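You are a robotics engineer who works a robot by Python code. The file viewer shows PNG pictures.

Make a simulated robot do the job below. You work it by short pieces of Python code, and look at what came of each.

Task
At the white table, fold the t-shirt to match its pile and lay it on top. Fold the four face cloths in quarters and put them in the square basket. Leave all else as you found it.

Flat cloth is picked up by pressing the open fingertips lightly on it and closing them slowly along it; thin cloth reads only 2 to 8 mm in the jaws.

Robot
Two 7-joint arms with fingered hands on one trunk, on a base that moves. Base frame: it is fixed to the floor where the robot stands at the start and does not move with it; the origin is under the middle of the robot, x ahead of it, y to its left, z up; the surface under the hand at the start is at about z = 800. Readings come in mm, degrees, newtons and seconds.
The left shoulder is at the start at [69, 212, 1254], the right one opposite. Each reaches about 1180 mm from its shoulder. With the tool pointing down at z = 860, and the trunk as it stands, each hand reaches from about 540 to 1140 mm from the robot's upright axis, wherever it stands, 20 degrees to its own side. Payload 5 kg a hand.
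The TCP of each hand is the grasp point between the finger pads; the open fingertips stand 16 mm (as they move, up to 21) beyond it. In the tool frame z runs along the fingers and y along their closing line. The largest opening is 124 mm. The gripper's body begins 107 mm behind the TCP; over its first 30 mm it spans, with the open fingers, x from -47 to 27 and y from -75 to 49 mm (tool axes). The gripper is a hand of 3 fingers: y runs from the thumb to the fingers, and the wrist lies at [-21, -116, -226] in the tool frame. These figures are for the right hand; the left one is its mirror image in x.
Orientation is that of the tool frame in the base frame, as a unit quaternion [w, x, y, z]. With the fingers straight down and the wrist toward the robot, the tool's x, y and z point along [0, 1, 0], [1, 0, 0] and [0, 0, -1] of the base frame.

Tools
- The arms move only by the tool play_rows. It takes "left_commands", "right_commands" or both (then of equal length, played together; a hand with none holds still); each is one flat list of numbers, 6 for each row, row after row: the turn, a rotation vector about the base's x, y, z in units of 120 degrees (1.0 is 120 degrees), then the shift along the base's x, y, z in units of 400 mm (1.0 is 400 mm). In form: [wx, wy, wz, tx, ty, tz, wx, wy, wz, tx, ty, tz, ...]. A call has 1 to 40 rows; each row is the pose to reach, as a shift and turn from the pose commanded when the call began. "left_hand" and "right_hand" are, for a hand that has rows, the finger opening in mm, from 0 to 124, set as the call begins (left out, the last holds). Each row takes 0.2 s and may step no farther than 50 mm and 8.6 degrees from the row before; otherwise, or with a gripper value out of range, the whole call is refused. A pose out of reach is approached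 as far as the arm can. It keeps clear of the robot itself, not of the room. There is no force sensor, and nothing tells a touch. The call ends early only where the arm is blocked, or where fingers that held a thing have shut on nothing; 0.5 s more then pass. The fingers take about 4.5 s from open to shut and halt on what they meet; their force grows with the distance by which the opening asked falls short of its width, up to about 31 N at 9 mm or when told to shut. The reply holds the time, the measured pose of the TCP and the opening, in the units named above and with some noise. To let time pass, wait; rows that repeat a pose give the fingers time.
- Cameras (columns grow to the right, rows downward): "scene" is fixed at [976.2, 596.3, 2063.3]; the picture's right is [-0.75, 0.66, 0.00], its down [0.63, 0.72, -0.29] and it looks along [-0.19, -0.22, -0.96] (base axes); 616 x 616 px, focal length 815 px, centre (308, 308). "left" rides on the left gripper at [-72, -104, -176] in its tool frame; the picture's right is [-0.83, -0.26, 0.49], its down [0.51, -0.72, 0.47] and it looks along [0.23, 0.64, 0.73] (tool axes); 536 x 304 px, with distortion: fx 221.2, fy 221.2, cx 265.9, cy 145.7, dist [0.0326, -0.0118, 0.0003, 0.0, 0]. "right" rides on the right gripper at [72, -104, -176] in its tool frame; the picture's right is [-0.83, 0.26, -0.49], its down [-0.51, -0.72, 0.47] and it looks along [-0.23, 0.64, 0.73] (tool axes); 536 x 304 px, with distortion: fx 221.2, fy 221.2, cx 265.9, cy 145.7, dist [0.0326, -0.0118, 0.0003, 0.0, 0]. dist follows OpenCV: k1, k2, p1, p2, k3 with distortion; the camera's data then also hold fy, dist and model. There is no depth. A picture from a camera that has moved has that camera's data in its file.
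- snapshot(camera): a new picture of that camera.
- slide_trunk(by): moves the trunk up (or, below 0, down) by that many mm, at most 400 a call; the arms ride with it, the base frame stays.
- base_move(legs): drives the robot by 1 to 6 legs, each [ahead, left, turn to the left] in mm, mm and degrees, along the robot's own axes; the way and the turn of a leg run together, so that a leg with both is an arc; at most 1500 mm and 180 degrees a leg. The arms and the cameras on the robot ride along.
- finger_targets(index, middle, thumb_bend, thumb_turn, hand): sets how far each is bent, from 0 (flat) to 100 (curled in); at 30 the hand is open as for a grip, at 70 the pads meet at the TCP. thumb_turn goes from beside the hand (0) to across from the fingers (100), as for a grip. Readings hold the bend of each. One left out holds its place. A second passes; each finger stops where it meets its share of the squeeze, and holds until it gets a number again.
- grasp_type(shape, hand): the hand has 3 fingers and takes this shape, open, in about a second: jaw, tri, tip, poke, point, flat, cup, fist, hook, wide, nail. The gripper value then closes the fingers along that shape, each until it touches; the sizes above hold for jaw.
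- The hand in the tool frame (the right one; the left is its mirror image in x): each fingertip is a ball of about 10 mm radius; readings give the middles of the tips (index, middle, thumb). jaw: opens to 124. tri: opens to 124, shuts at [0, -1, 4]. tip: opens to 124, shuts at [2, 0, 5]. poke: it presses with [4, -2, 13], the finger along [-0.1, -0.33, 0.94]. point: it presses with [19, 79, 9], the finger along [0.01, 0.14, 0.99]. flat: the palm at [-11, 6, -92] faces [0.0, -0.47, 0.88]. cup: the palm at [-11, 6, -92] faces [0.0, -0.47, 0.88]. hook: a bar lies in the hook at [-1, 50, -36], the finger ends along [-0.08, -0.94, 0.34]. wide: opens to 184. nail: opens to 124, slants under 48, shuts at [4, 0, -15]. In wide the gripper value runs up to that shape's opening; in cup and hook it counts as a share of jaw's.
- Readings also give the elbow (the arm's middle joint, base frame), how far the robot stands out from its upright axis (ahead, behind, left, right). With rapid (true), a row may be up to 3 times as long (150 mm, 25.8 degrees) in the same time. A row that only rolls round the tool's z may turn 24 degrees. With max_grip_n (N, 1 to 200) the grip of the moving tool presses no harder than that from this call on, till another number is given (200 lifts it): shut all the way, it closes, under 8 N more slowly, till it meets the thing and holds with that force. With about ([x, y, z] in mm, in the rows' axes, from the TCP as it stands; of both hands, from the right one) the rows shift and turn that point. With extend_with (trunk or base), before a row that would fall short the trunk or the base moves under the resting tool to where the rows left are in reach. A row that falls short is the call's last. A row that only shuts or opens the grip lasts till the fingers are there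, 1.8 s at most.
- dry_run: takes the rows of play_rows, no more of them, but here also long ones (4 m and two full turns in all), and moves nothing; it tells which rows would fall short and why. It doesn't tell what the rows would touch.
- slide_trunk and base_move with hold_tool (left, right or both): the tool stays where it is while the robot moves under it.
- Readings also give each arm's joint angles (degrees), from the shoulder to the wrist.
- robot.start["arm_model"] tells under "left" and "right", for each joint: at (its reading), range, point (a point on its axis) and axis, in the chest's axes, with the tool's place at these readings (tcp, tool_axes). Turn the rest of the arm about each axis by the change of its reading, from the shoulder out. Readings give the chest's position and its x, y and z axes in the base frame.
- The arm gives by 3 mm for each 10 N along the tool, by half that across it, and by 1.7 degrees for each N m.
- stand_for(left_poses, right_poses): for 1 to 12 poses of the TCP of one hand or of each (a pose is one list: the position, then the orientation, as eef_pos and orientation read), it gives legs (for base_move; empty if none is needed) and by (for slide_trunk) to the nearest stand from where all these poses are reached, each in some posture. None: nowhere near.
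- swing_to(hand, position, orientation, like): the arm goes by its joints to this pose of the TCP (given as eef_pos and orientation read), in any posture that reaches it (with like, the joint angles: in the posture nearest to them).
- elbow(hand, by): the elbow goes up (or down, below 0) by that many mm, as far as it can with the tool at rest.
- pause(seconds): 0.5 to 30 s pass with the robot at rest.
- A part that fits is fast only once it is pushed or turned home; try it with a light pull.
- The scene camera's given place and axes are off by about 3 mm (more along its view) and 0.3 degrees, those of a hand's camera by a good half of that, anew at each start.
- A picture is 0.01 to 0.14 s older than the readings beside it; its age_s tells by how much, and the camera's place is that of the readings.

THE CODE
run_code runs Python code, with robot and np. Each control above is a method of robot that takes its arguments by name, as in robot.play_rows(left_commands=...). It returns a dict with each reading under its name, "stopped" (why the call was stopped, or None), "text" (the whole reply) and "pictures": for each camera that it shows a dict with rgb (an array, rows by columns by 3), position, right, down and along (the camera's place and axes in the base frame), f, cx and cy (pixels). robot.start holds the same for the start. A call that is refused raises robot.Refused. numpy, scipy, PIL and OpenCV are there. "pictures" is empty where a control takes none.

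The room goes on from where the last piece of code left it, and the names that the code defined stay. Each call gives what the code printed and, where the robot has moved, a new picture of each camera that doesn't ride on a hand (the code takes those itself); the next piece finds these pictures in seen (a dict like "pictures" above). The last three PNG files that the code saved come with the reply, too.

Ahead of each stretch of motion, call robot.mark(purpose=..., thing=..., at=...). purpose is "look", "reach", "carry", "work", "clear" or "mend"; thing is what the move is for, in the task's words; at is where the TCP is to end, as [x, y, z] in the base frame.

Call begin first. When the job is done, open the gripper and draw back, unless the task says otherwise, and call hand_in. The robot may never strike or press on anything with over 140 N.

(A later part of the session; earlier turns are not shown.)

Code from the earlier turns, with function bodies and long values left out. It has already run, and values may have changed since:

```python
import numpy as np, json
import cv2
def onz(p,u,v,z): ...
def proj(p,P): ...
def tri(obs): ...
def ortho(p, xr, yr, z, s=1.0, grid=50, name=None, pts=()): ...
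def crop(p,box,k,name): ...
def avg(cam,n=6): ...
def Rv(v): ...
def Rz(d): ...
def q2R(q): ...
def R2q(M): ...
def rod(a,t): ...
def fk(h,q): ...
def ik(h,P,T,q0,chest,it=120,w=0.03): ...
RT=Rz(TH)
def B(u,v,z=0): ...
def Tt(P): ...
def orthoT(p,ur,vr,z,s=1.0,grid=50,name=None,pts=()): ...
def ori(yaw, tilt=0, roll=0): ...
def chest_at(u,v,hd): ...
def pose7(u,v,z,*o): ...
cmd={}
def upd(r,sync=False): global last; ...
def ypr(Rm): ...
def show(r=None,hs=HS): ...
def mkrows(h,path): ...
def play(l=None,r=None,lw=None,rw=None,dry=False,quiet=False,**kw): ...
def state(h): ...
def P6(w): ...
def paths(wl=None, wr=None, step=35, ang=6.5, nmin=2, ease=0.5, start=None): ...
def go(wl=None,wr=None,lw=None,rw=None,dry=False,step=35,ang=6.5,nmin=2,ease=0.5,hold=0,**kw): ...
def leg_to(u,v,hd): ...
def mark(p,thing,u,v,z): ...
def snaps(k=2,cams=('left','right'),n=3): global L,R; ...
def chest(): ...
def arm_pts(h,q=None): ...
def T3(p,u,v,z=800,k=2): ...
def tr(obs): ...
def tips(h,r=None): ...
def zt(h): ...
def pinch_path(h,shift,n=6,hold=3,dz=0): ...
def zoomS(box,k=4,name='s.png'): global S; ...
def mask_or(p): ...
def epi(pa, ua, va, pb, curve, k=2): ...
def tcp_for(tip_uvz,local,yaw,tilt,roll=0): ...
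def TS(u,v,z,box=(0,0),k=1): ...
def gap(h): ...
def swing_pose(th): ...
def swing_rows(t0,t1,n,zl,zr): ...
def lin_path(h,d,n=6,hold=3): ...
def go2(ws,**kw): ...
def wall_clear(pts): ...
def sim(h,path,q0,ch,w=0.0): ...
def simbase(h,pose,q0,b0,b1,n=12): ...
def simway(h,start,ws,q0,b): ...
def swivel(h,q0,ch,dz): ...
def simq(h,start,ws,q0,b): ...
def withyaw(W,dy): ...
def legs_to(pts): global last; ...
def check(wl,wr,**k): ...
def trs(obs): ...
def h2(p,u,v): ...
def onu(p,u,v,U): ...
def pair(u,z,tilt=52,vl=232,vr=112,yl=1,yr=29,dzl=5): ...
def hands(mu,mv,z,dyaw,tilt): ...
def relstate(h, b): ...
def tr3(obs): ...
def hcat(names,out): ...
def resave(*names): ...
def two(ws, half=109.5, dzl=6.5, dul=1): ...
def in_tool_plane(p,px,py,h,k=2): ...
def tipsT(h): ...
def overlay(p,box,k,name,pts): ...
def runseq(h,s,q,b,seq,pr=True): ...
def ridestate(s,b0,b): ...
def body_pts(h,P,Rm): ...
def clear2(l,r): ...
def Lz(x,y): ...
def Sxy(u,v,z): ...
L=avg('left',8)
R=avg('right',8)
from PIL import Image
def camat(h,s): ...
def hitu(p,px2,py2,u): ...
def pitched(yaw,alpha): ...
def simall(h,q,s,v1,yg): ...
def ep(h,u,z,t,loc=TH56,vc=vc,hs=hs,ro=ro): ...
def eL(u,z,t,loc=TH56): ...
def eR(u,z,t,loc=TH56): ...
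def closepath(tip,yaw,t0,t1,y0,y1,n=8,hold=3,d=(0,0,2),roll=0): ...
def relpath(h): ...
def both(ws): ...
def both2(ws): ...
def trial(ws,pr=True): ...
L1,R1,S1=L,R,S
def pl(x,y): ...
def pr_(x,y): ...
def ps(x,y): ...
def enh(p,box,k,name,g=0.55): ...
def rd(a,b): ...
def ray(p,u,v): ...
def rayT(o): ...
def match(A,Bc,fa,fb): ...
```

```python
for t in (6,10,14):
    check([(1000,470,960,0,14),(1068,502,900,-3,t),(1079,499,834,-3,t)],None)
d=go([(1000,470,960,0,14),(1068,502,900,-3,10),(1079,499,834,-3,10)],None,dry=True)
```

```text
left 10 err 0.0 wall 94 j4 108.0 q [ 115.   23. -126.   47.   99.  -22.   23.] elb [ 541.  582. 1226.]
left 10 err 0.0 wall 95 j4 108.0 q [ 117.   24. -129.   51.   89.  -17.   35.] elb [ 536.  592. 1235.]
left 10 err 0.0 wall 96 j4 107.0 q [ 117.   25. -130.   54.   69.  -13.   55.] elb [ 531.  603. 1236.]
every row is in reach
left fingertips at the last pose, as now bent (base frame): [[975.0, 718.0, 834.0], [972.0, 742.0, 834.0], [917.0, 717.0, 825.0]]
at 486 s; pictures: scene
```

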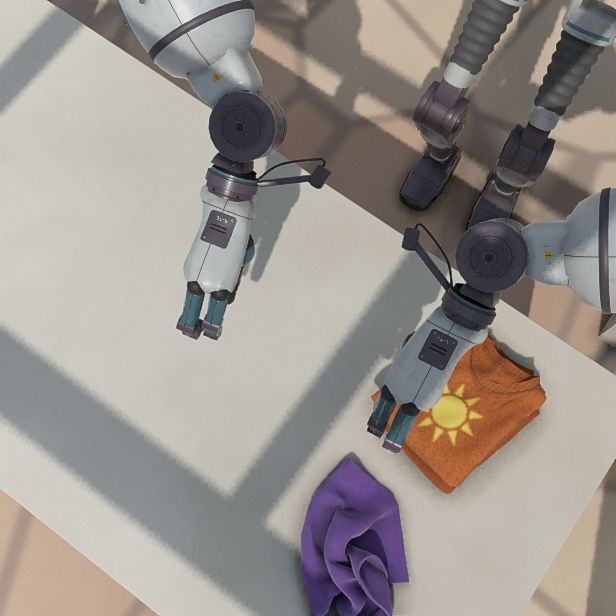

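```python
mark('reach','face cloth',1079,503,836)
go([(990,460,965,4,14),(1070,505,895,2,9)],None,ease=0.8)
snaps(2,n=6); S=avg('scene',4)
crop(L,(220,130,400,280),7,'a.png'); crop(R,(10,30,170,180),7,'b.png')
print(tipsT('left').round())
```

```text
t 488.7 stopped None robot [ 61. 162.] 6.1 chest z 1260.2
  left [1070.1  506.5  894.6] [ 2.1  9.1 -0.2] err [ 0.1  1.5 -0.4] w 39.1 bend [58.0, 58.0, 57.0, 100.0] 
     tips [[-8.2, 28.2, 5.0], [16.6, 28.5, 4.8], [0.5, -29.8, 3.6]] q [ 120.   29. -121.   58.   75.  -27.   46.]
[[1099.  499.  894.]
 [1098.  524.  894.]
 [1041.  506.  886.]]
at 489 s; pictures: scene, right.png, a.png, b.png
```

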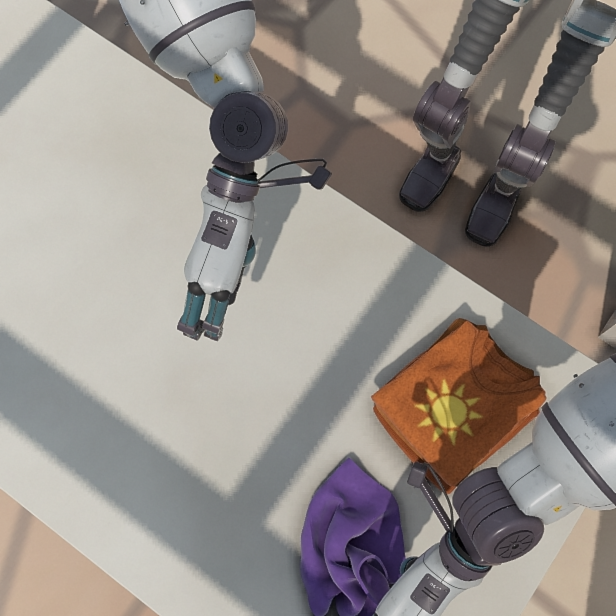

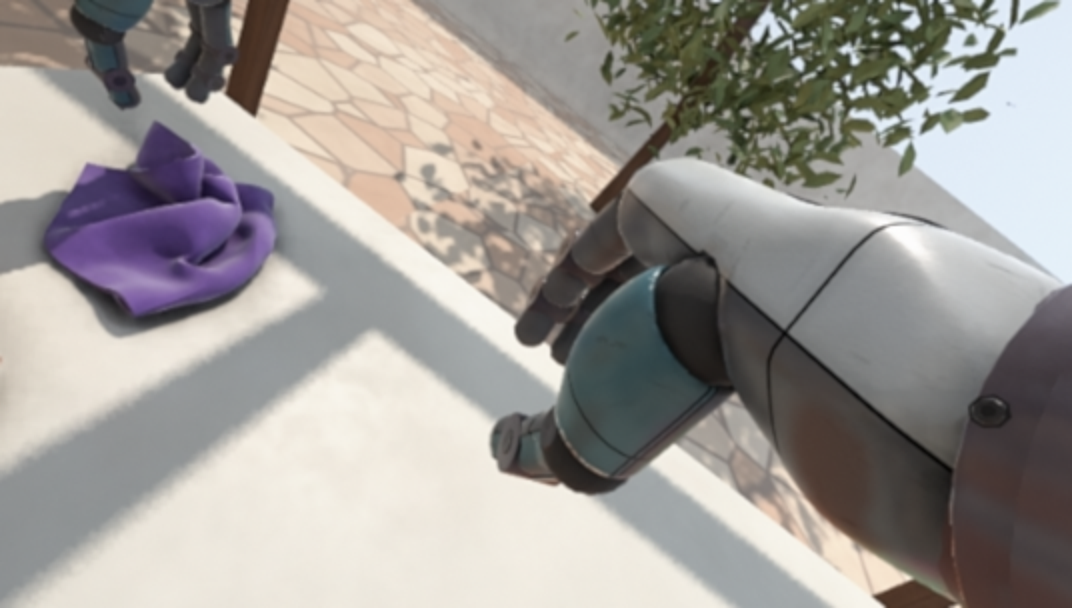

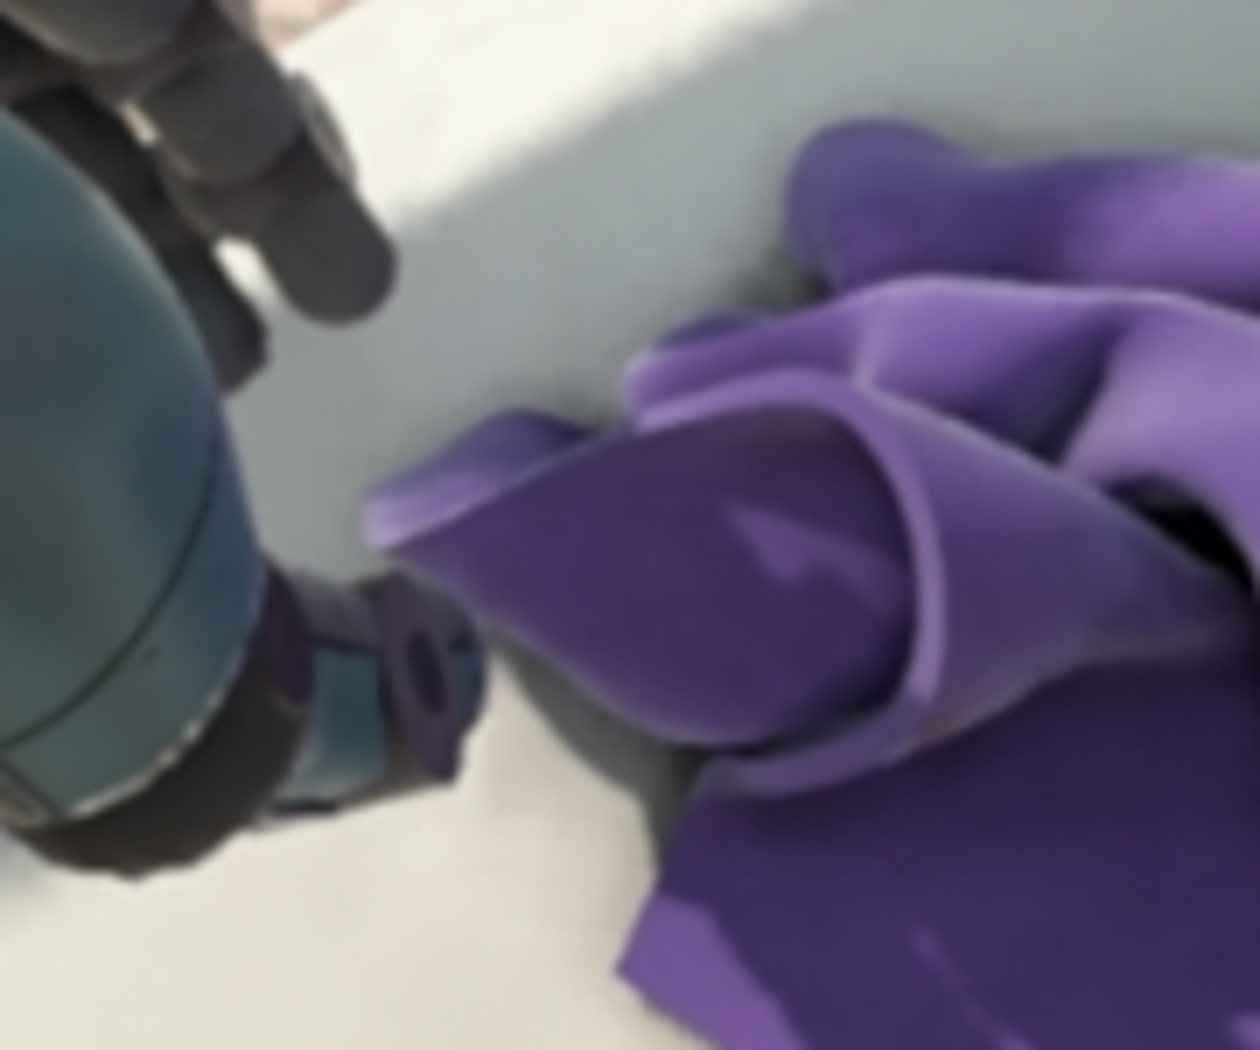

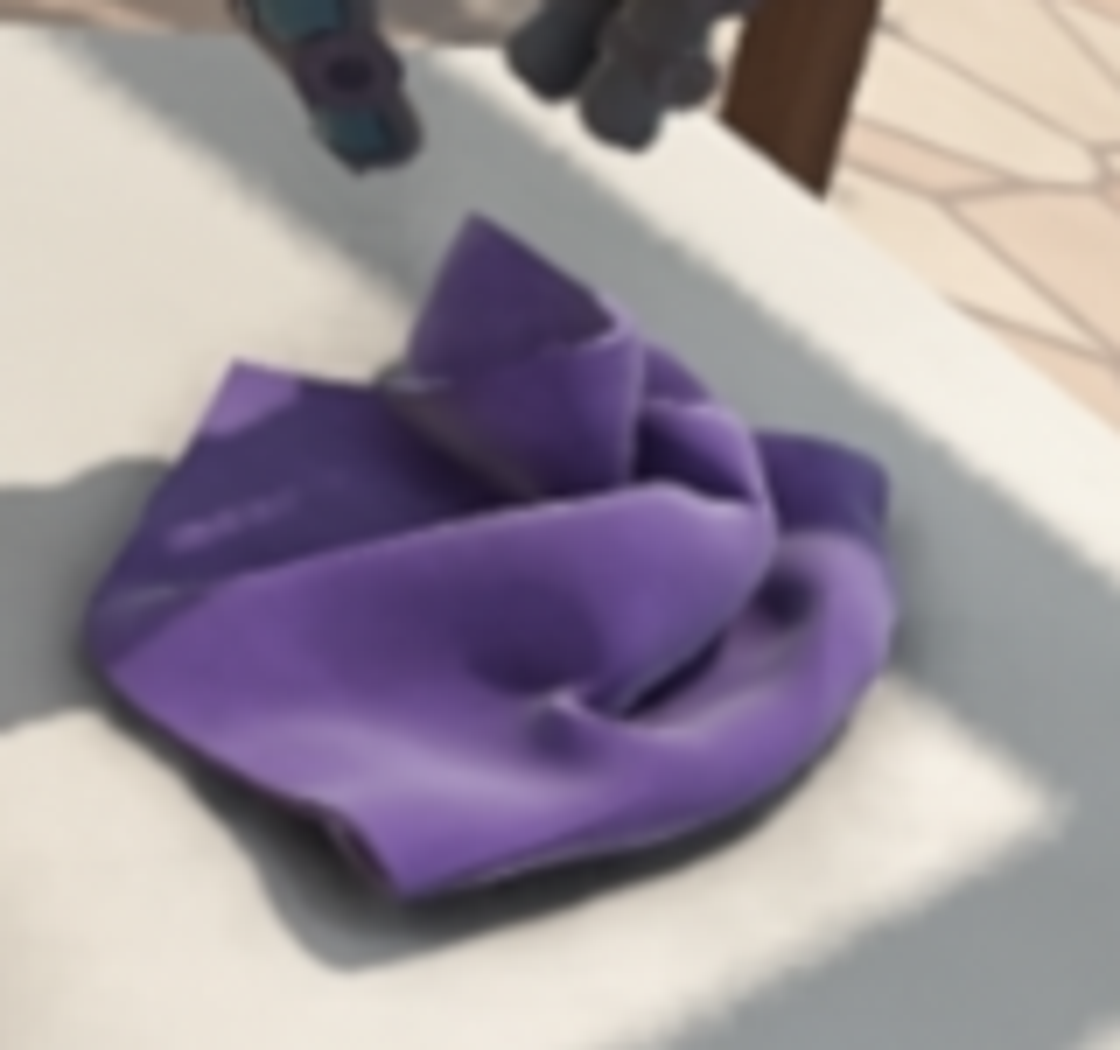

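```python
L2=L
def pl2(x,y): return (L2,220+(x+.5)/7-.5,130+(y+.5)/7-.5)
print('C2',Tt(onz(*pl2(615,970),806)).round(1),'edge2',Tt(onz(*pl2(700,770),808)).round(1),'edge1',Tt(onz(*pl2(720,1048),806)).round(1))
X,e=tri([pl2(615,970),ps(868,992)]); print(Tt(X).round(1),e)
orthoT(L2,(930,1120),(380,570),806,5,10,'o.png')
Image.fromarray(L2['rgb']).resize((1072,608),Image.BICUBIC).save('left.png')
for yw in (45,55,65):
    check([(1030,495,880,yw*0.7,4),(1013,484,845,yw,1),(1012,480,819,yw,1)],None)
```

```text
C2 [1025.2  515.6  806. ] edge2 [1046.7  492.4  808. ] edge1 [1011.   503.4  806. ]
[1026.7  514.8  804. ] [1.7, 1.7]
left 9 err 0.0 wall 153 j4 65.0 q [ 117.   21. -124.   60.   65.  -58.   96.] elb [ 548.  568. 1240.]
left 11 err 0.0 wall 153 j4 64.0 q [ 116.   18. -123.   57.   67.  -64.  102.] elb [ 556.  548. 1233.]
left 12 err 0.0 wall 153 j4 63.0 q [ 115.   15. -122.   51.   70.  -70.  107.] elb [ 564.  525. 1223.]
at 489 s; pictures: o.png, left.png
```

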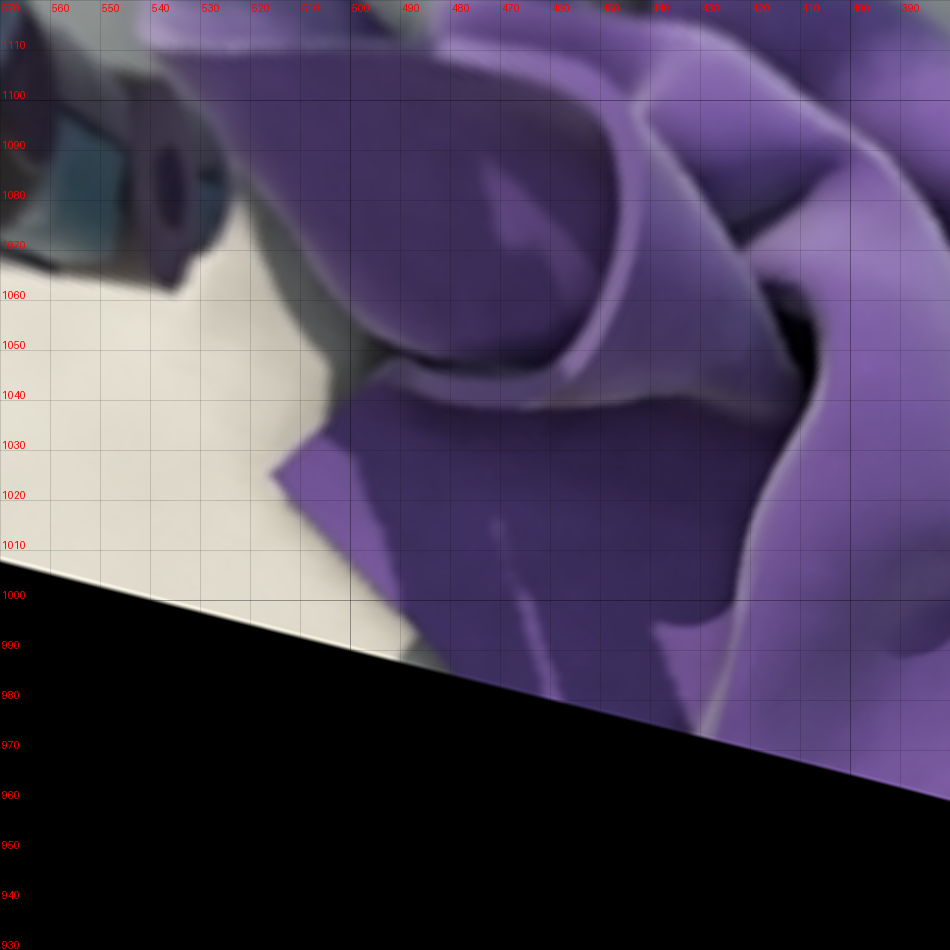

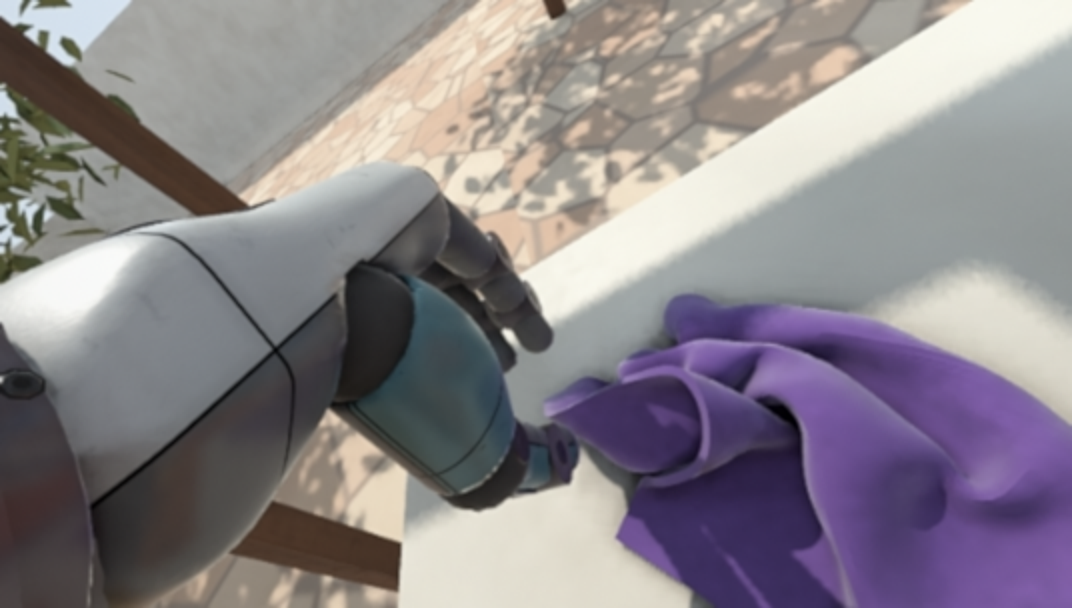

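```python
mark('reach','face cloth',1007,471,818)
go([(1030,497,882,35,4),(1006,476,848,57,1),(1007,471,828,58,1),(1007,471,818,58,1)],None,lw=44,ease=0.9,step=25,hold=1)
snaps(2,n=4); print(tipsT('left').round(1))
```

```text
t 491.8 stopped None robot [ 61. 162.] 6.1 chest z 1261.6
  left [1007.1  471.9  821.4] [57.9  1.   0.1] err [0.1 0.9 3.4] w 43.9 bend [56.0, 56.0, 56.0, 100.0] 
     tips [[-9.0, 30.8, 4.4], [16.1, 32.2, 4.4], [0.3, -33.4, 3.2]] q [ 115.   18. -120.   56.   65.  -68.  104.]
[[1031.1  493.3  817.5]
 [1010.6  507.8  817.6]
 [ 989.1  443.8  817.6]]
at 492 s; pictures: scene, left.png, right.png
```

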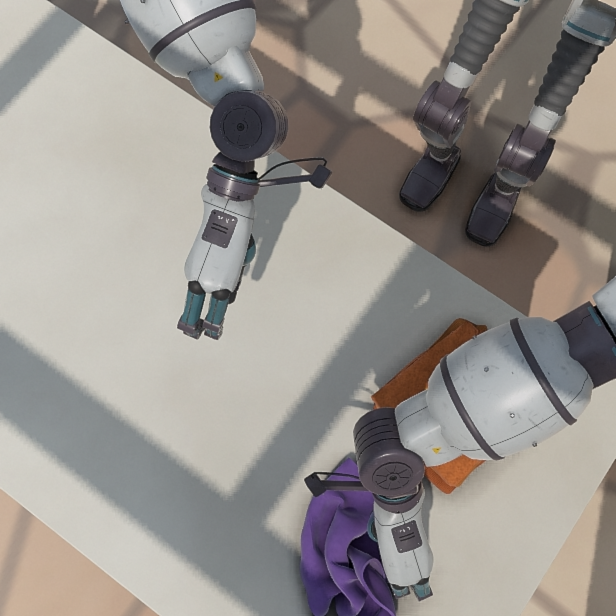

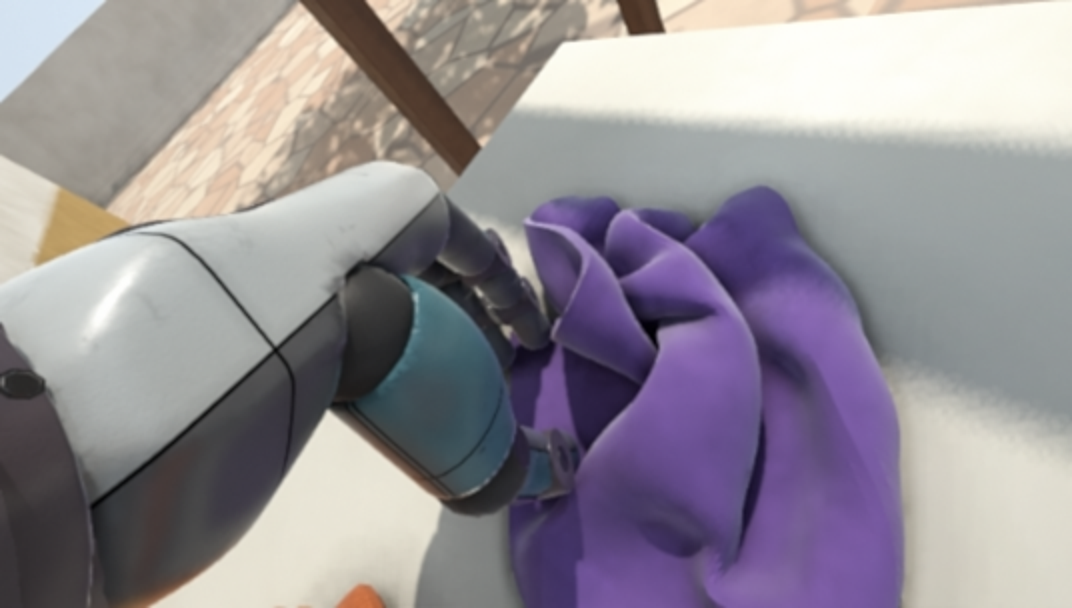

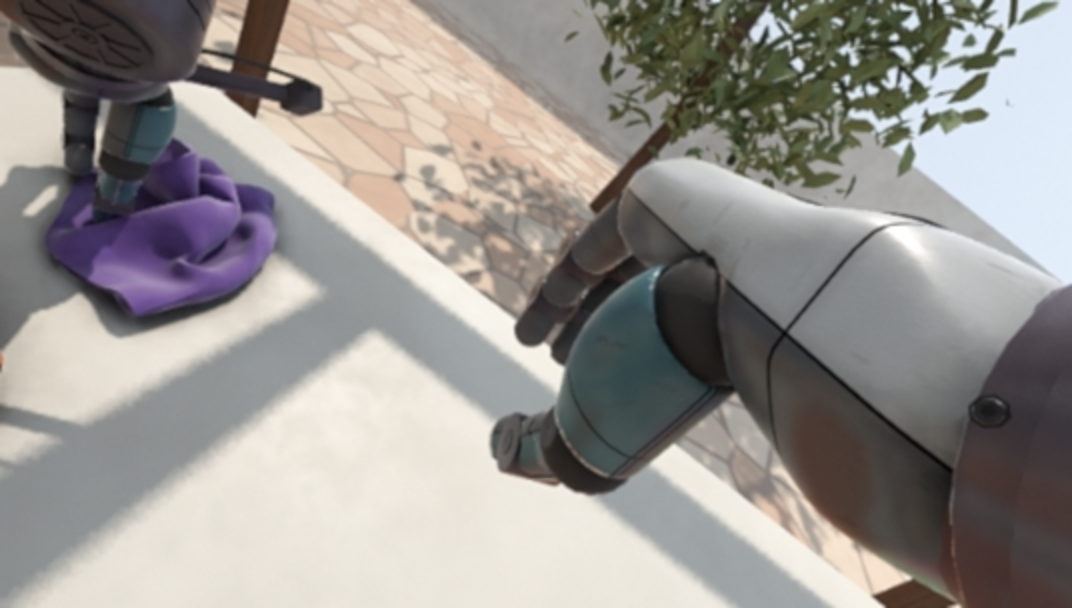

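```python
play(pinch_path('left',-6,n=7,hold=3,dz=1.0),None,lw=0)
print(gap('left'))
snaps(2,('left',),n=4); crop(L,(220,130,340,280),7,'a.png')
```

```text
t 496.0 stopped None robot [ 61. 162.] 6.1 chest z 1261.5
  left [1004.4  467.7  821.3] [58.   1.1 -0.1] err [0.6 1.8 2.3] w 0.0 bend [70.0, 71.0, 68.0, 100.0] 
     tips [[-10.6, 6.4, 5.3], [13.5, 6.7, 4.6], [1.4, -13.6, 2.2]] q [ 115.   18. -119.   57.   65.  -69.  105.]
[23.5 23.8]
at 496 s; pictures: scene, left.png, a.png
```

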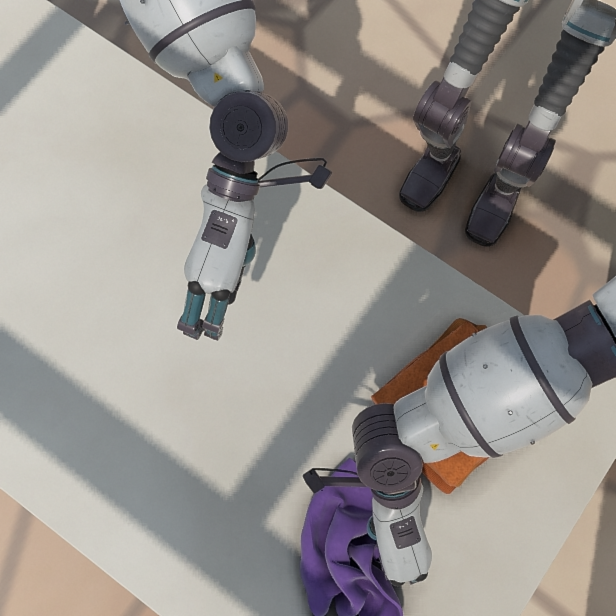

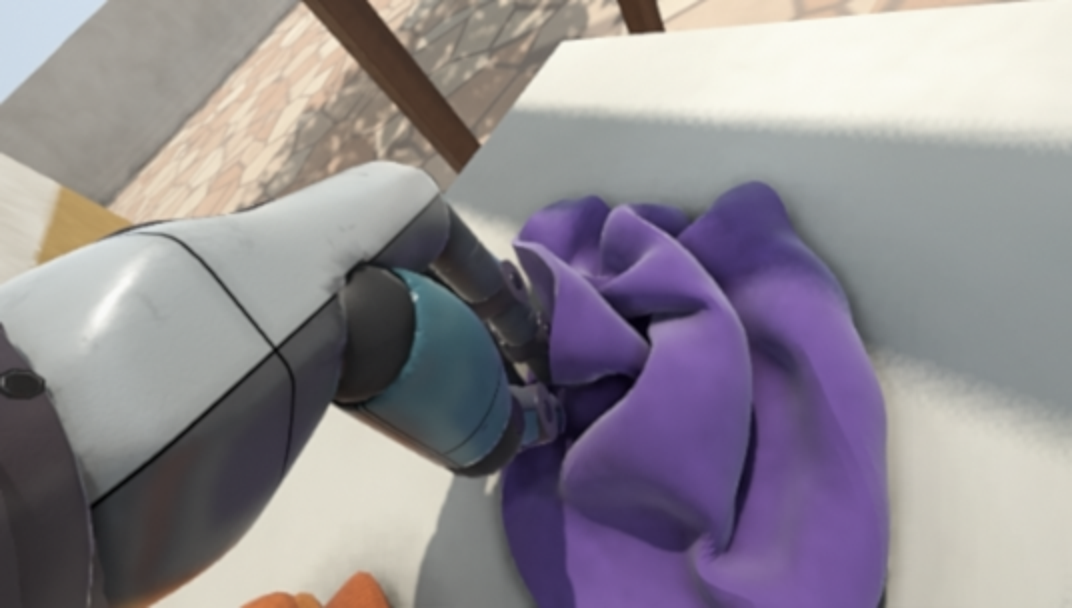

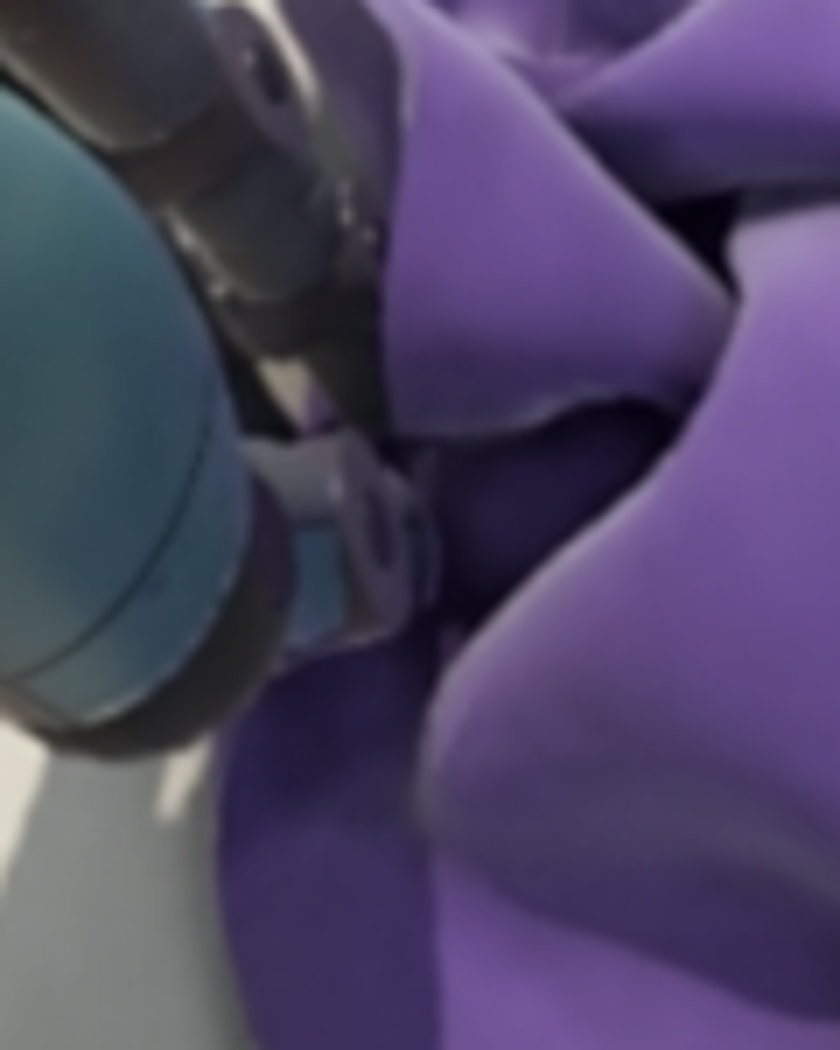

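```python
ws=[(1010,468,860,57,2),(1030,450,980,45,8),(1030,400,1100,28,15),(1010,320,1175,10,20)]
check(ws,None); d=go(ws,None,dry=True)
if 'every row is in reach' in d['text']:
    mark('carry','face cloth',1010,320,1175)
    go(ws,None,step=30,ease=0.9,hold=2)
    print(gap('left')); snaps(2,n=4)
```

```text
left 12 err 0.0 wall 156 j4 85.0 q [ 140.   26. -115.   85.   56.  -56.   81.] elb [ 498.  600. 1421.]
every row is in reach
left fingertips at the last pose, as now bent (base frame): [[929.0, 525.0, 1173.0], [919.0, 548.0, 1173.0], [905.0, 528.0, 1167.0]]
t 499.8 stopped None robot [ 61. 162.] 6.1 chest z 1260.6
  left [1010.2  321.  1175.1] [ 9.8 20.   0.1] err [0.2 1.  0.1] w 0.0 bend [70.0, 70.0, 69.0, 100.0] 
     tips [[-9.4, 6.9, 4.8], [15.9, 7.1, 5.0], [0.8, -11.9, 2.7]] q [ 141.   26. -116.   85.   56.  -55.   81.]
[21.5 24.4]
at 501 s; pictures: scene, left.png, right.png
```

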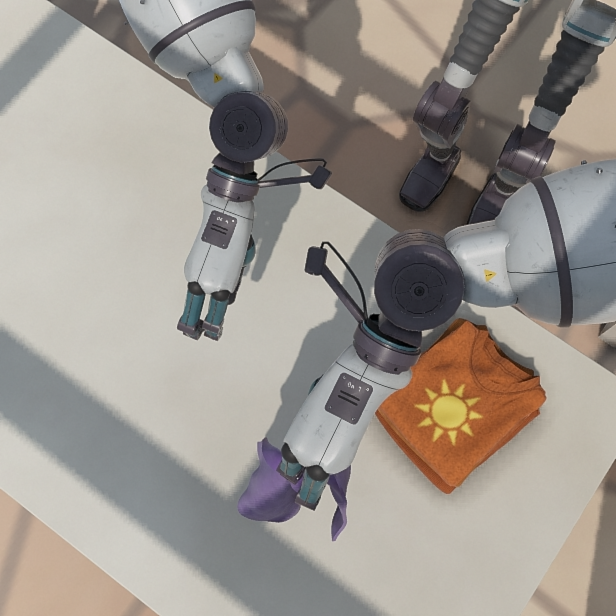

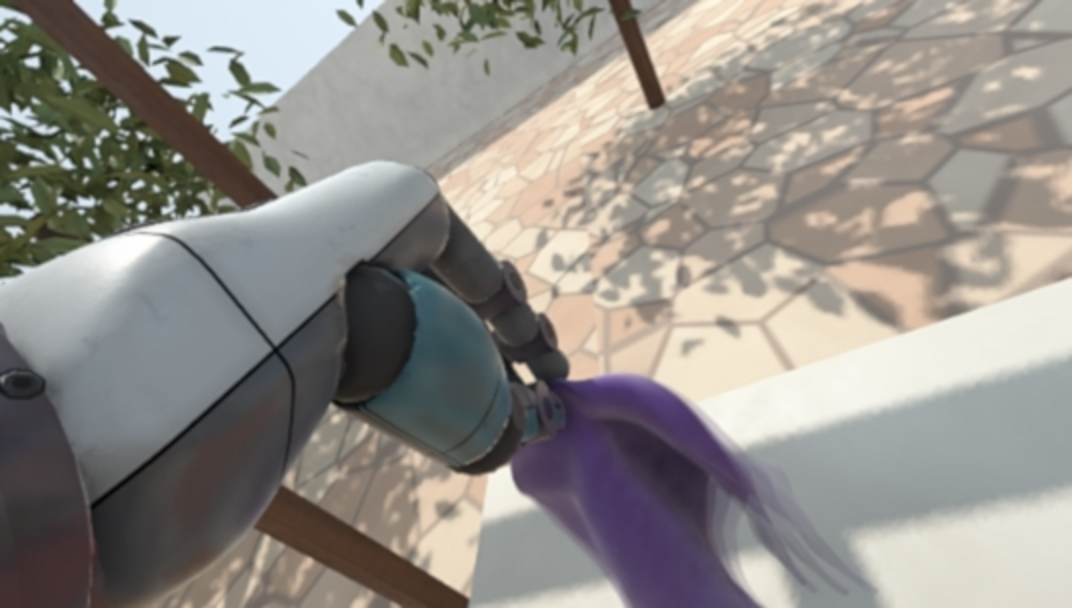

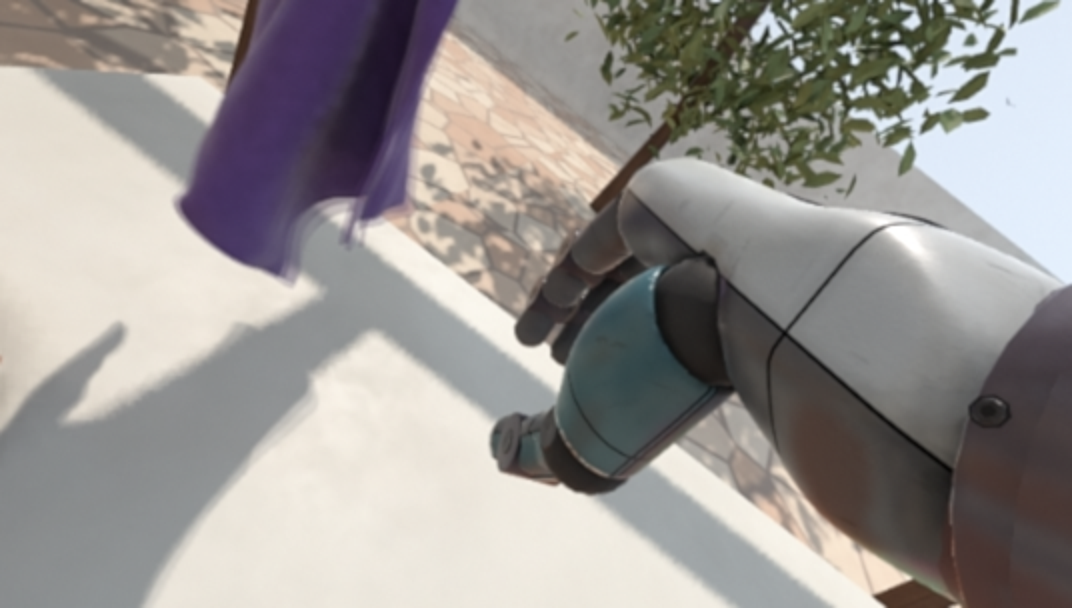

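```python
snaps(2,n=3); S=avg('scene',3); L3,R3,S3=L,R,S
crop(S,(220,380,380,560),6,'a.png'); crop(R,(70,0,250,160),6,'b.png'); crop(L,(240,160,460,304),5,'c.png')
```

```text
at 506 s; pictures: a.png, b.png, c.png
```

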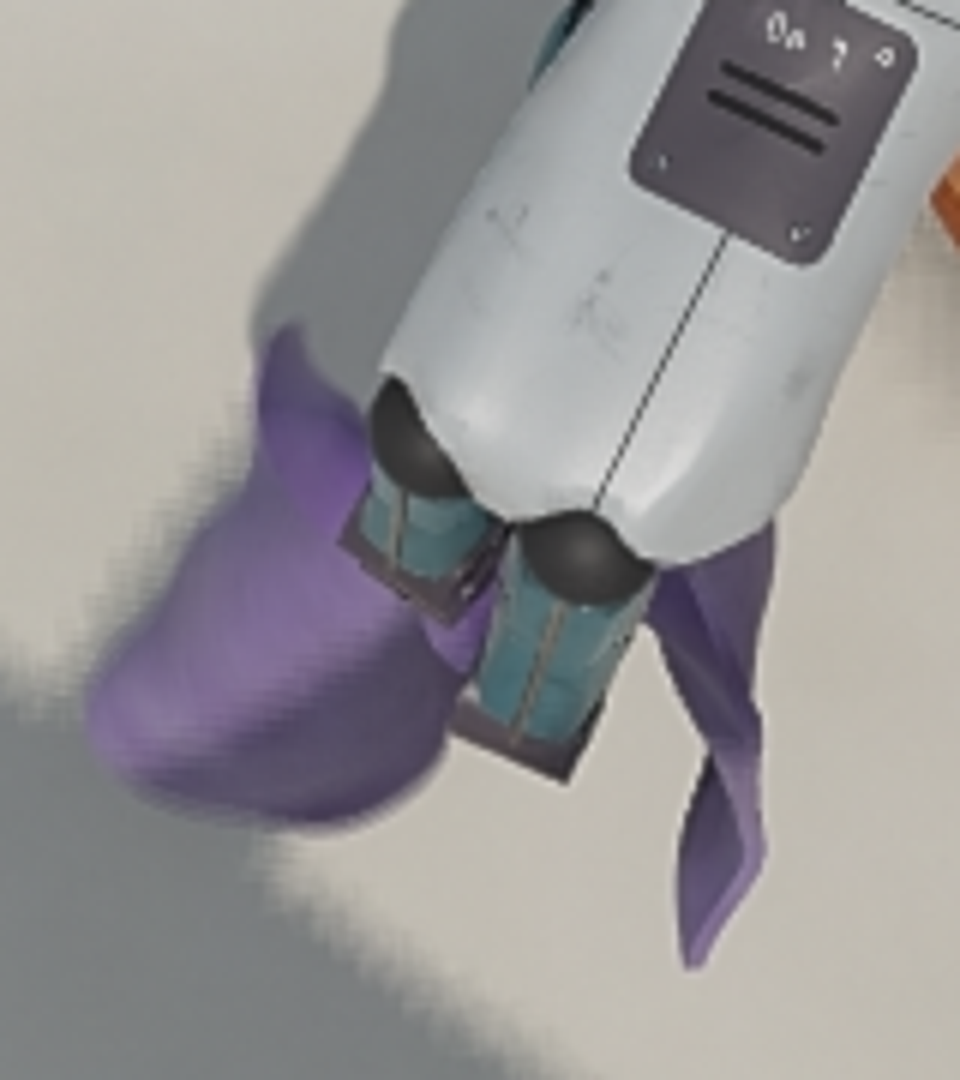

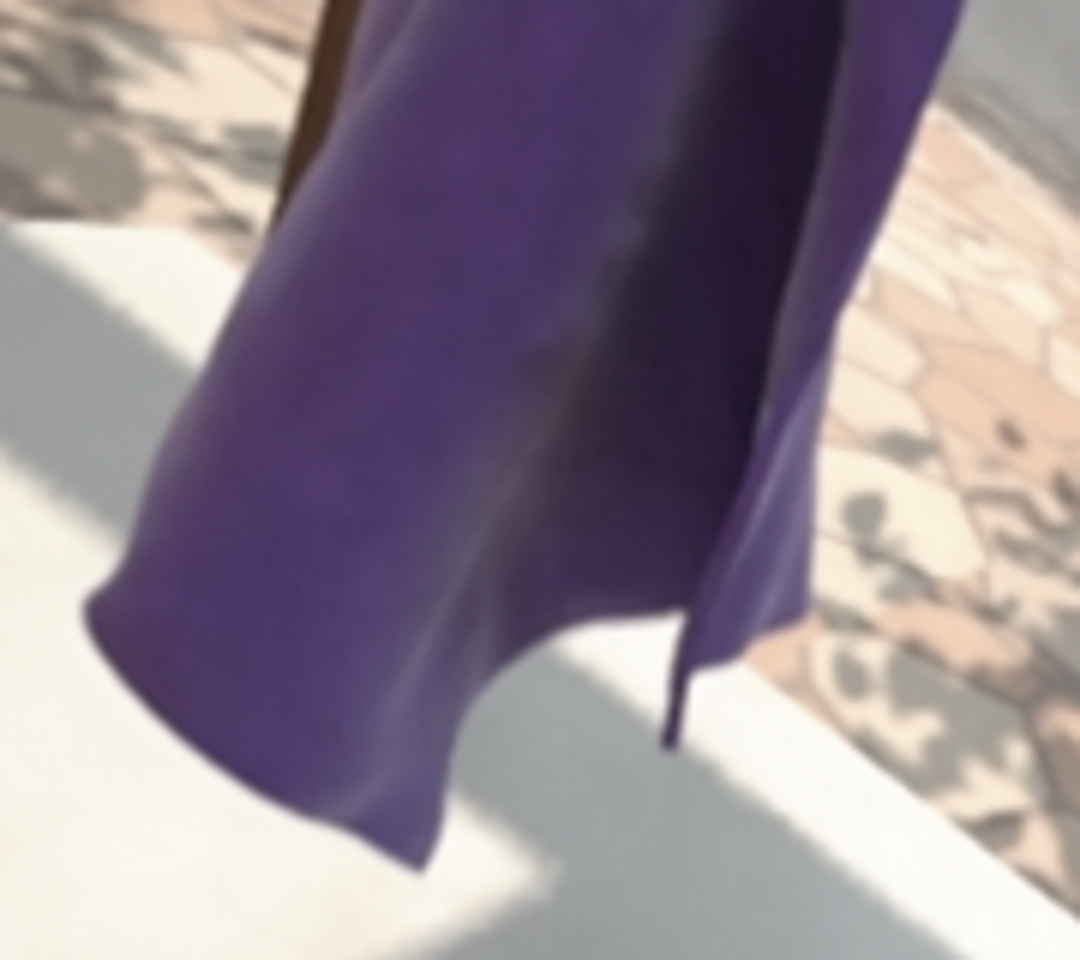

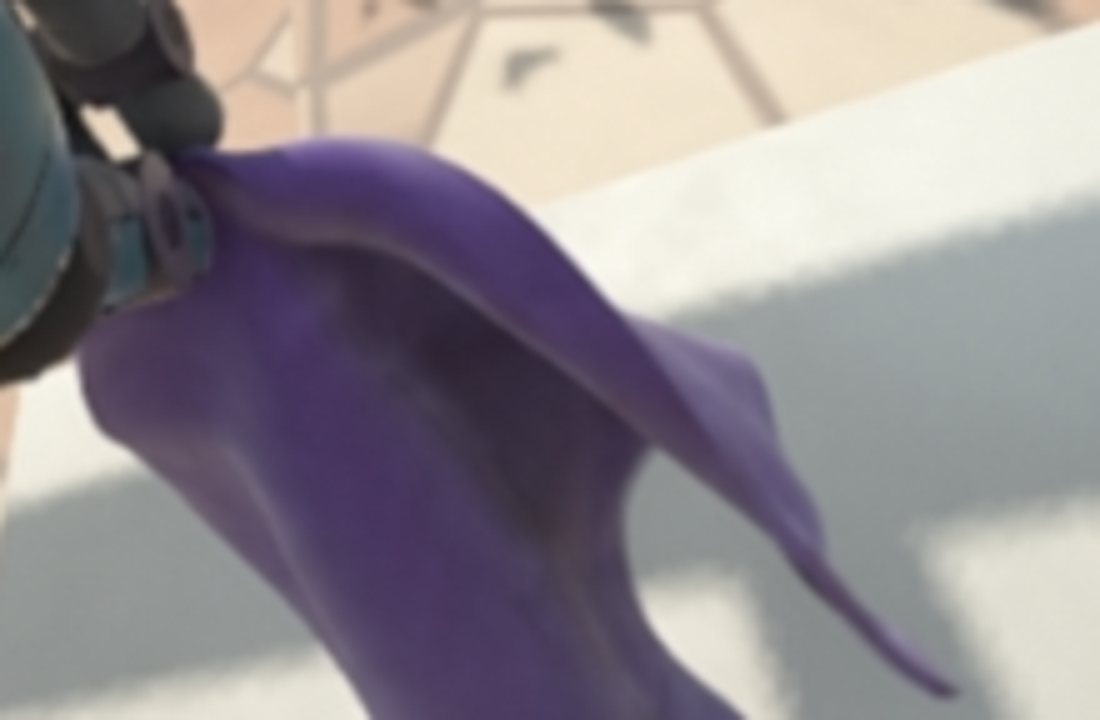

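```python
def cp(p,box,k): return lambda x,y:(p,box[0]+(x+.5)/k-.5,box[1]+(y+.5)/k-.5)
s3,r3,l3=cp(S3,(220,380),6),cp(R3,(70,0),6),cp(L3,(240,160),5)
for n,o in dict(corner=[s3(295,322),r3(668,750),l3(958,693)],cornerRL=[r3(668,750),l3(958,693)],cornerSR=[s3(295,322),r3(668,750)],bulge=[s3(90,720),r3(808,612),l3(750,355)],b2=[s3(250,480),r3(740,658),l3(825,545)]).items():
    X,e=tri(o); print(n,Tt(X).round(1),e)
print(Tt(R3['position']).round(),Tt(L3['position']).round())
ims=[]
for i in range(6):
    x=robot.snapshot(camera='right'); p=x['pictures']['right']; ims.append(p['rgb'][60:150,150:220]); print(x['time'],end=' ')
Image.fromarray(np.hstack(ims)).resize((420*3,270),Image.BICUBIC).save('a.png')
```

```text
corner [986.9 234.1 945.2] [1.0, 0.6, 0.6]
cornerRL [986.4 233.4 946. ] [0.1, 0.1]
cornerSR [987.1 234.4 945.2] [0.8, 0.8]
bulge [1082.1  250.7  945. ] [2.5, 3.9, 4.8]
b2 [1021.7  246.5  954. ] [2.6, 4.2, 2.5]
[ 729.  125. 1141.] [ 866.  222. 1305.]
Traceback (most recent call last):
  File "code252", line 8, in <module>
    x=robot.snapshot(camera='right'); p=x['pictures']['right']; ims.append(p['rgb'][60:150,150:220]); print(x['time'],end=' ')
                                                                                                            ~^^^^^^^^
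KeyError: 'time'
at 507 s; pictures: none, as the robot has not moved
```

```python
ims=[];iml=[]
for i in range(6):
    p=robot.snapshot(camera='right')['pictures']['right']; ims.append(p['rgb'][60:150,150:220])
for i in range(6):
    p=robot.snapshot(camera='left')['pictures']['left']; iml.append(p['rgb'][214:304,380:450])
Image.fromarray(np.vstack([np.hstack(ims),np.hstack(iml)])).resize((420*3,540),Image.BICUBIC).save('a.png')
```

```text
at 507 s; pictures: a.png
```

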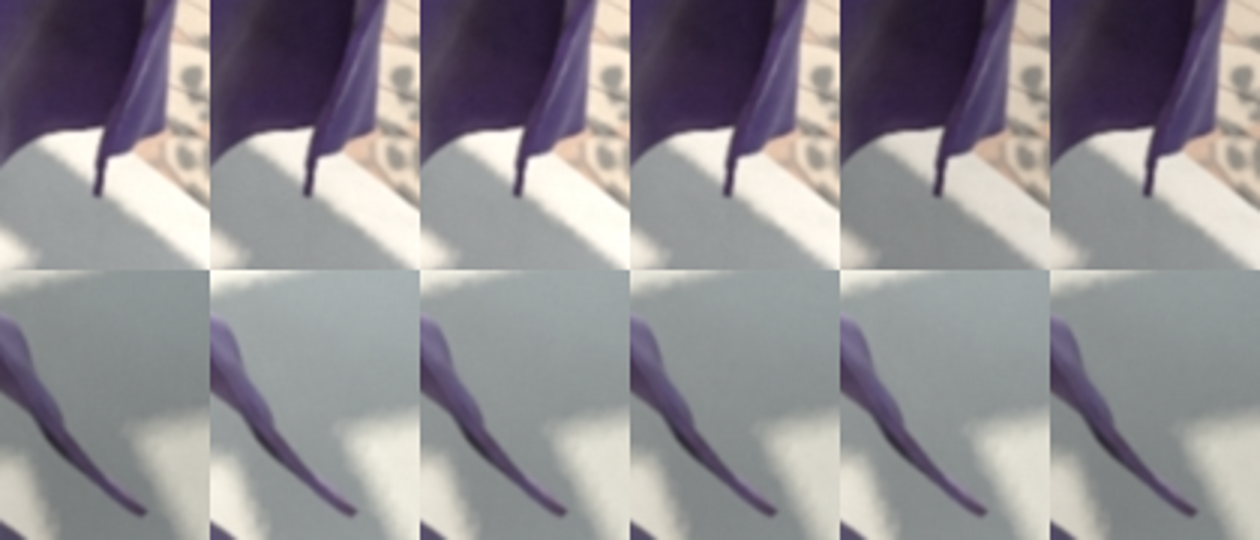

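```python
print('side edge'); match([(672,715),(680,660),(690,610),(715,545),(742,485),(765,400)],[(295,322),(315,365),(340,395),(368,425),(420,480),(470,540)],r3,s3)
print('bottom edge'); match([(295,322),(268,355),(257,400),(255,450),(245,485),(200,545),(150,620)],[(668,750),(685,690),(700,668),(740,658),(760,637),(808,612)],s3,r3)
print([ (j['range']) for j in robot.start['arm_model']['right']['joints']] if 'joints' in robot.start['arm_model']['right'] else robot.start['arm_model']['right'])
def ptool(w):
    P,Rm=P6(w); return (RT.T@Rm).round(2)
for yw,ro_ in ((-62,45),(-62,60),(-62,80),(-50,70),(-40,70)):
    h=np.array([np.cos(np.radians(yw+90)),np.sin(np.radians(yw+90)),0]); G=np.array([1003,245,970.])
    ws=[(*(G-110*h+[0,0,10]),yw*0.8,5,ro_*0.8),(*(G-55*h),yw,0,ro_),(*G,yw,0,ro_)]
    print(yw,ro_); check(None,ws)
    l,r=paths(None,ws); print('  clear',clear2([cmd['left']],r))
```

```text
side edge
(672, 715) [[988.0, 237.0, 954.0]]
(680, 660) [[991.0, 242.0, 965.0]]
(690, 610) [[993.0, 246.0, 976.0]]
(715, 545) [[995.0, 248.0, 993.0]]
(742, 485) [[995.0, 249.0, 1009.0]]
(765, 400) [[998.0, 254.0, 1027.0]]
bottom edge
(295, 322) ('min', array([988., 237., 961.]), np.float64(0.2))
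(268, 355) [[998.0, 237.0, 966.0]]
(257, 400) [[1007.0, 241.0, 960.0]]
(255, 450) [[1016.0, 246.0, 953.0]]
(245, 485) [[1023.0, 248.0, 949.0]]
(200, 545) [[1040.0, 248.0, 950.0]]
(150, 620) [[1059.0, 250.0, 952.0]]
{'at': [104.83, 34.88, -82.83, 129.08, 46.41, -97.43, 88.72], 'range': [[-66.0, 170.0], [-23.0, 147.0], [-147.0, 147.0], [2.0, 144.0], [-164.0, 164.0], [-115.0, 115.0], [-172.0, 172.0]], 'point': [[20.0, -128.0, 0.0], [20.0, -211.7, 0.0], [133.8, -293.8, 30.1], [417.9, -456.1, 110.0], [437.7, -313.3, 132.3], [408.0, -15.4, 154.5], [456.8, -15.8, 129.3]], 'axis': [[0.0, -1.0, 0.0], [0.256, 0.0, -0.9667], [0.793, -0.5718, 0.21], [-0.323, -0.1024, 0.9409], [-0.099, 0.9923, 0.074], [0.4591, -0.0204, 0.8882], [0.8883, -0.0073, -0.4593]], 'slides': [False, False, False, False, False, False, False], 'tcp': [610.1, 4.1, 1.3], 'tool_axes': [[0.0056, 1.0, -0.0051], [0.9014, -0.0028, 0.433], [0.433, -0.0071, -0.9014]]}
-62 45
right 16 err 0.0 wall 630 j4 111.0 q [ 114.   20. -104.   85.   33.  -82.  161.] elb [ 623. -127. 1229.]
  clear 45
-62 60
right 18 err 0.0 wall 623 j4 111.0 q [102.  24. -94.  89.  10. -83. 168.] elb [ 604. -154. 1142.]
  clear 93
-62 80
right 20 err 0.0 wall 616 j4 112.0 q [ 79.  22. -70.  88. -25. -75. 169.] elb [ 537. -148.  987.]
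  clear 136
-50 70
right 18 err 0.0 wall 660 j4 111.0 q [ 94.  29. -87.  92.  -5. -67. 168.] elb [ 573. -204. 1092.]
  clear 137
-40 70
right 16 err 0.0 wall 660 j4 111.0 q [ 97.  33. -90.  92.  -4. -54. 168.] elb [ 569. -232. 1112.]
  clear 144
at 507 s; pictures: none, as the robot has not moved
```

```python
for lv,ly in ((170,35),(170,45),(120,40)):
    off=Rz(ly-10)@np.array([-23,-87,-230.]); C=np.array([1000,lv,1175.])+off
    yn=-69+ly-10
    for ro_ in (50,65):
        yw=yn+5
        h=np.array([np.cos(np.radians(yn+90)),np.sin(np.radians(yn+90)),0]); G=C+22*h+[0,5,24]
        wr=[(*(G-130*h+[-20,0,30]),yw*0.5,14,ro_*0.6),(*(G-85*h+[0,0,15]),yw,10,ro_),(*G,yw,10,ro_)]
        wl=[(1005,260,1175,20,20),(1000,lv,1175,ly,20),(1000,lv,1175,ly,20)]
        print(lv,ly,'G',G.round(),yw,ro_); check(wl,wr); l,r=paths(wl,wr); print('  clear',clear2(l,r))
```

```text
170 35 G [1031.  102.  969.] -39 50
left 16 err 0.0 wall 157 j4 85.0 q [ 139.    3. -114.   71.   62.  -83.  100.] elb [ 555.  415. 1423.]
right 16 err 0.0 wall 660 j4 111.0 q [ 112.   42. -105.   93.   12.  -52.  150.] elb [ 557. -295. 1214.]
cams 195
  clear 78
170 35 G [1031.  102.  969.] -39 65
left 18 err 0.0 wall 157 j4 85.0 q [ 139.    3. -114.   71.   62.  -83.  100.] elb [ 555.  415. 1423.]
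right 18 err 0.0 wall 660 j4 111.0 q [100.  45. -95.  92.  -9. -45. 165.] elb [ 531. -315. 1148.]
cams 227
  clear 122
170 45 G [1043.  109.  969.] -29 50
left 17 err 0.0 wall 157 j4 85.0 q [ 138.   -2. -114.   64.   64.  -90.  103.] elb [ 560.  379. 1413.]
right 17 err 0.0 wall 660 j4 110.0 q [ 110.   43. -102.   89.   13.  -38.  142.] elb [ 550. -304. 1203.]
cams 191
  clear 78
170 45 G [1043.  109.  969.] -29 65
left 17 err 0.0 wall 157 j4 85.0 q [ 138.   -2. -114.   64.   64.  -90.  103.] elb [ 560.  379. 1413.]
right 17 err 0.0 wall 660 j4 110.0 q [ 94.  45. -85.  87.  -8. -29. 156.] elb [ 519. -319. 1117.]
cams 224
  clear 121
120 40 G [1037.   55.  969.] -34 50
left 17 err 0.0 wall 157 j4 85.0 q [ 137.   -5. -113.   62.   64.  -87.  101.] elb [ 560.  351. 1410.]
right 17 err 0.0 wall 660 j4 111.0 q [ 111.   47. -104.   92.   12.  -41.  146.] elb [ 532. -331. 1213.]
cams 197
  clear 78
120 40 G [1037.   55.  969.] -34 65
left 17 err 0.0 wall 157 j4 85.0 q [ 137.   -5. -113.   62.   64.  -87.  101.] elb [ 560.  351. 1410.]
right 17 err 0.0 wall 660 j4 111.0 q [ 96.  49. -88.  90. -10. -33. 161.] elb [ 503. -347. 1135.]
cams 229
  clear 122
at 507 s; pictures: none, as the robot has not moved
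```

```python
lv,ly,ro_=170,38,58
off=Rz(ly-10)@np.array([-23,-87,-230.]); C=np.array([1000,lv,1175.])+off; yn=-69+ly-10; yw=yn+5
h=np.array([np.cos(np.radians(yn+90)),np.sin(np.radians(yn+90)),0]); G=C+22*h+[0,5,24]
wr=[(915,20,1002,-12,15,30),(*(G-85*h+[0,0,12]),yw,10,ro_)]
wl=[(1005,262,1175,22,20),(1000,lv,1175,ly,20)]
print(C.round(),np.round(wr)); check(wl,wr); d=go(wl,wr,dry=True)
if 'every row is in reach' in d['text']:
    mark('reach','face cloth',*G)
    go(wl,wr,rw=56,ease=1.0,ang=6)
```

```text
[1021.   82.  945.] [[ 915.   20. 1002.  -12.   15.   30.]
 [ 979.   40.  981.  -36.   10.   58.]]
left 12 err 0.0 wall 159 j4 85.0 q [ 139.    1. -114.   69.   63.  -85.  101.] elb [ 556.  404. 1421.]
right 12 err 0.0 wall 660 j4 111.0 q [105.  54. -98. 103.  -0. -44. 155.] elb [ 487. -378. 1186.]
cams 210
every row is in reach
left fingertips at the last pose, as now bent (base frame): [[953.0, 383.0, 1173.0], [933.0, 399.0, 1173.0], [932.0, 376.0, 1168.0]]
right fingertips at the last pose, as now bent (base frame): [[975.0, 248.0, 990.0], [975.0, 235.0, 971.0], [922.0, 265.0, 974.0]]
t 510.1 stopped None robot [ 61. 162.] 6.1 chest z 1260.4
  left [1000.4  170.4 1175.3] [37.9 20.3 -0.2] err [0.4 0.4 0.3] w 0.0 bend [70.0, 70.0, 69.0, 100.0] 
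     tips [[-9.4, 6.9, 4.8], [15.5, 8.0, 5.7], [0.8, -11.9, 2.7]] q [ 138.    2. -114.   69.   62.  -85.  101.]
  right [979.3  39.9 981.5] [-35.6  10.1  57.9] err [0.1 0.  0.5] w 53.5 bend [52.0, 52.0, 55.0, 100.0] 
     tips [[7.6, 37.7, 4.3], [-14.4, 38.4, 5.0], [0.2, -38.1, 3.1]] q [104.  54. -97. 102.  -0. -44. 154.]
at 510 s; pictures: scene
```

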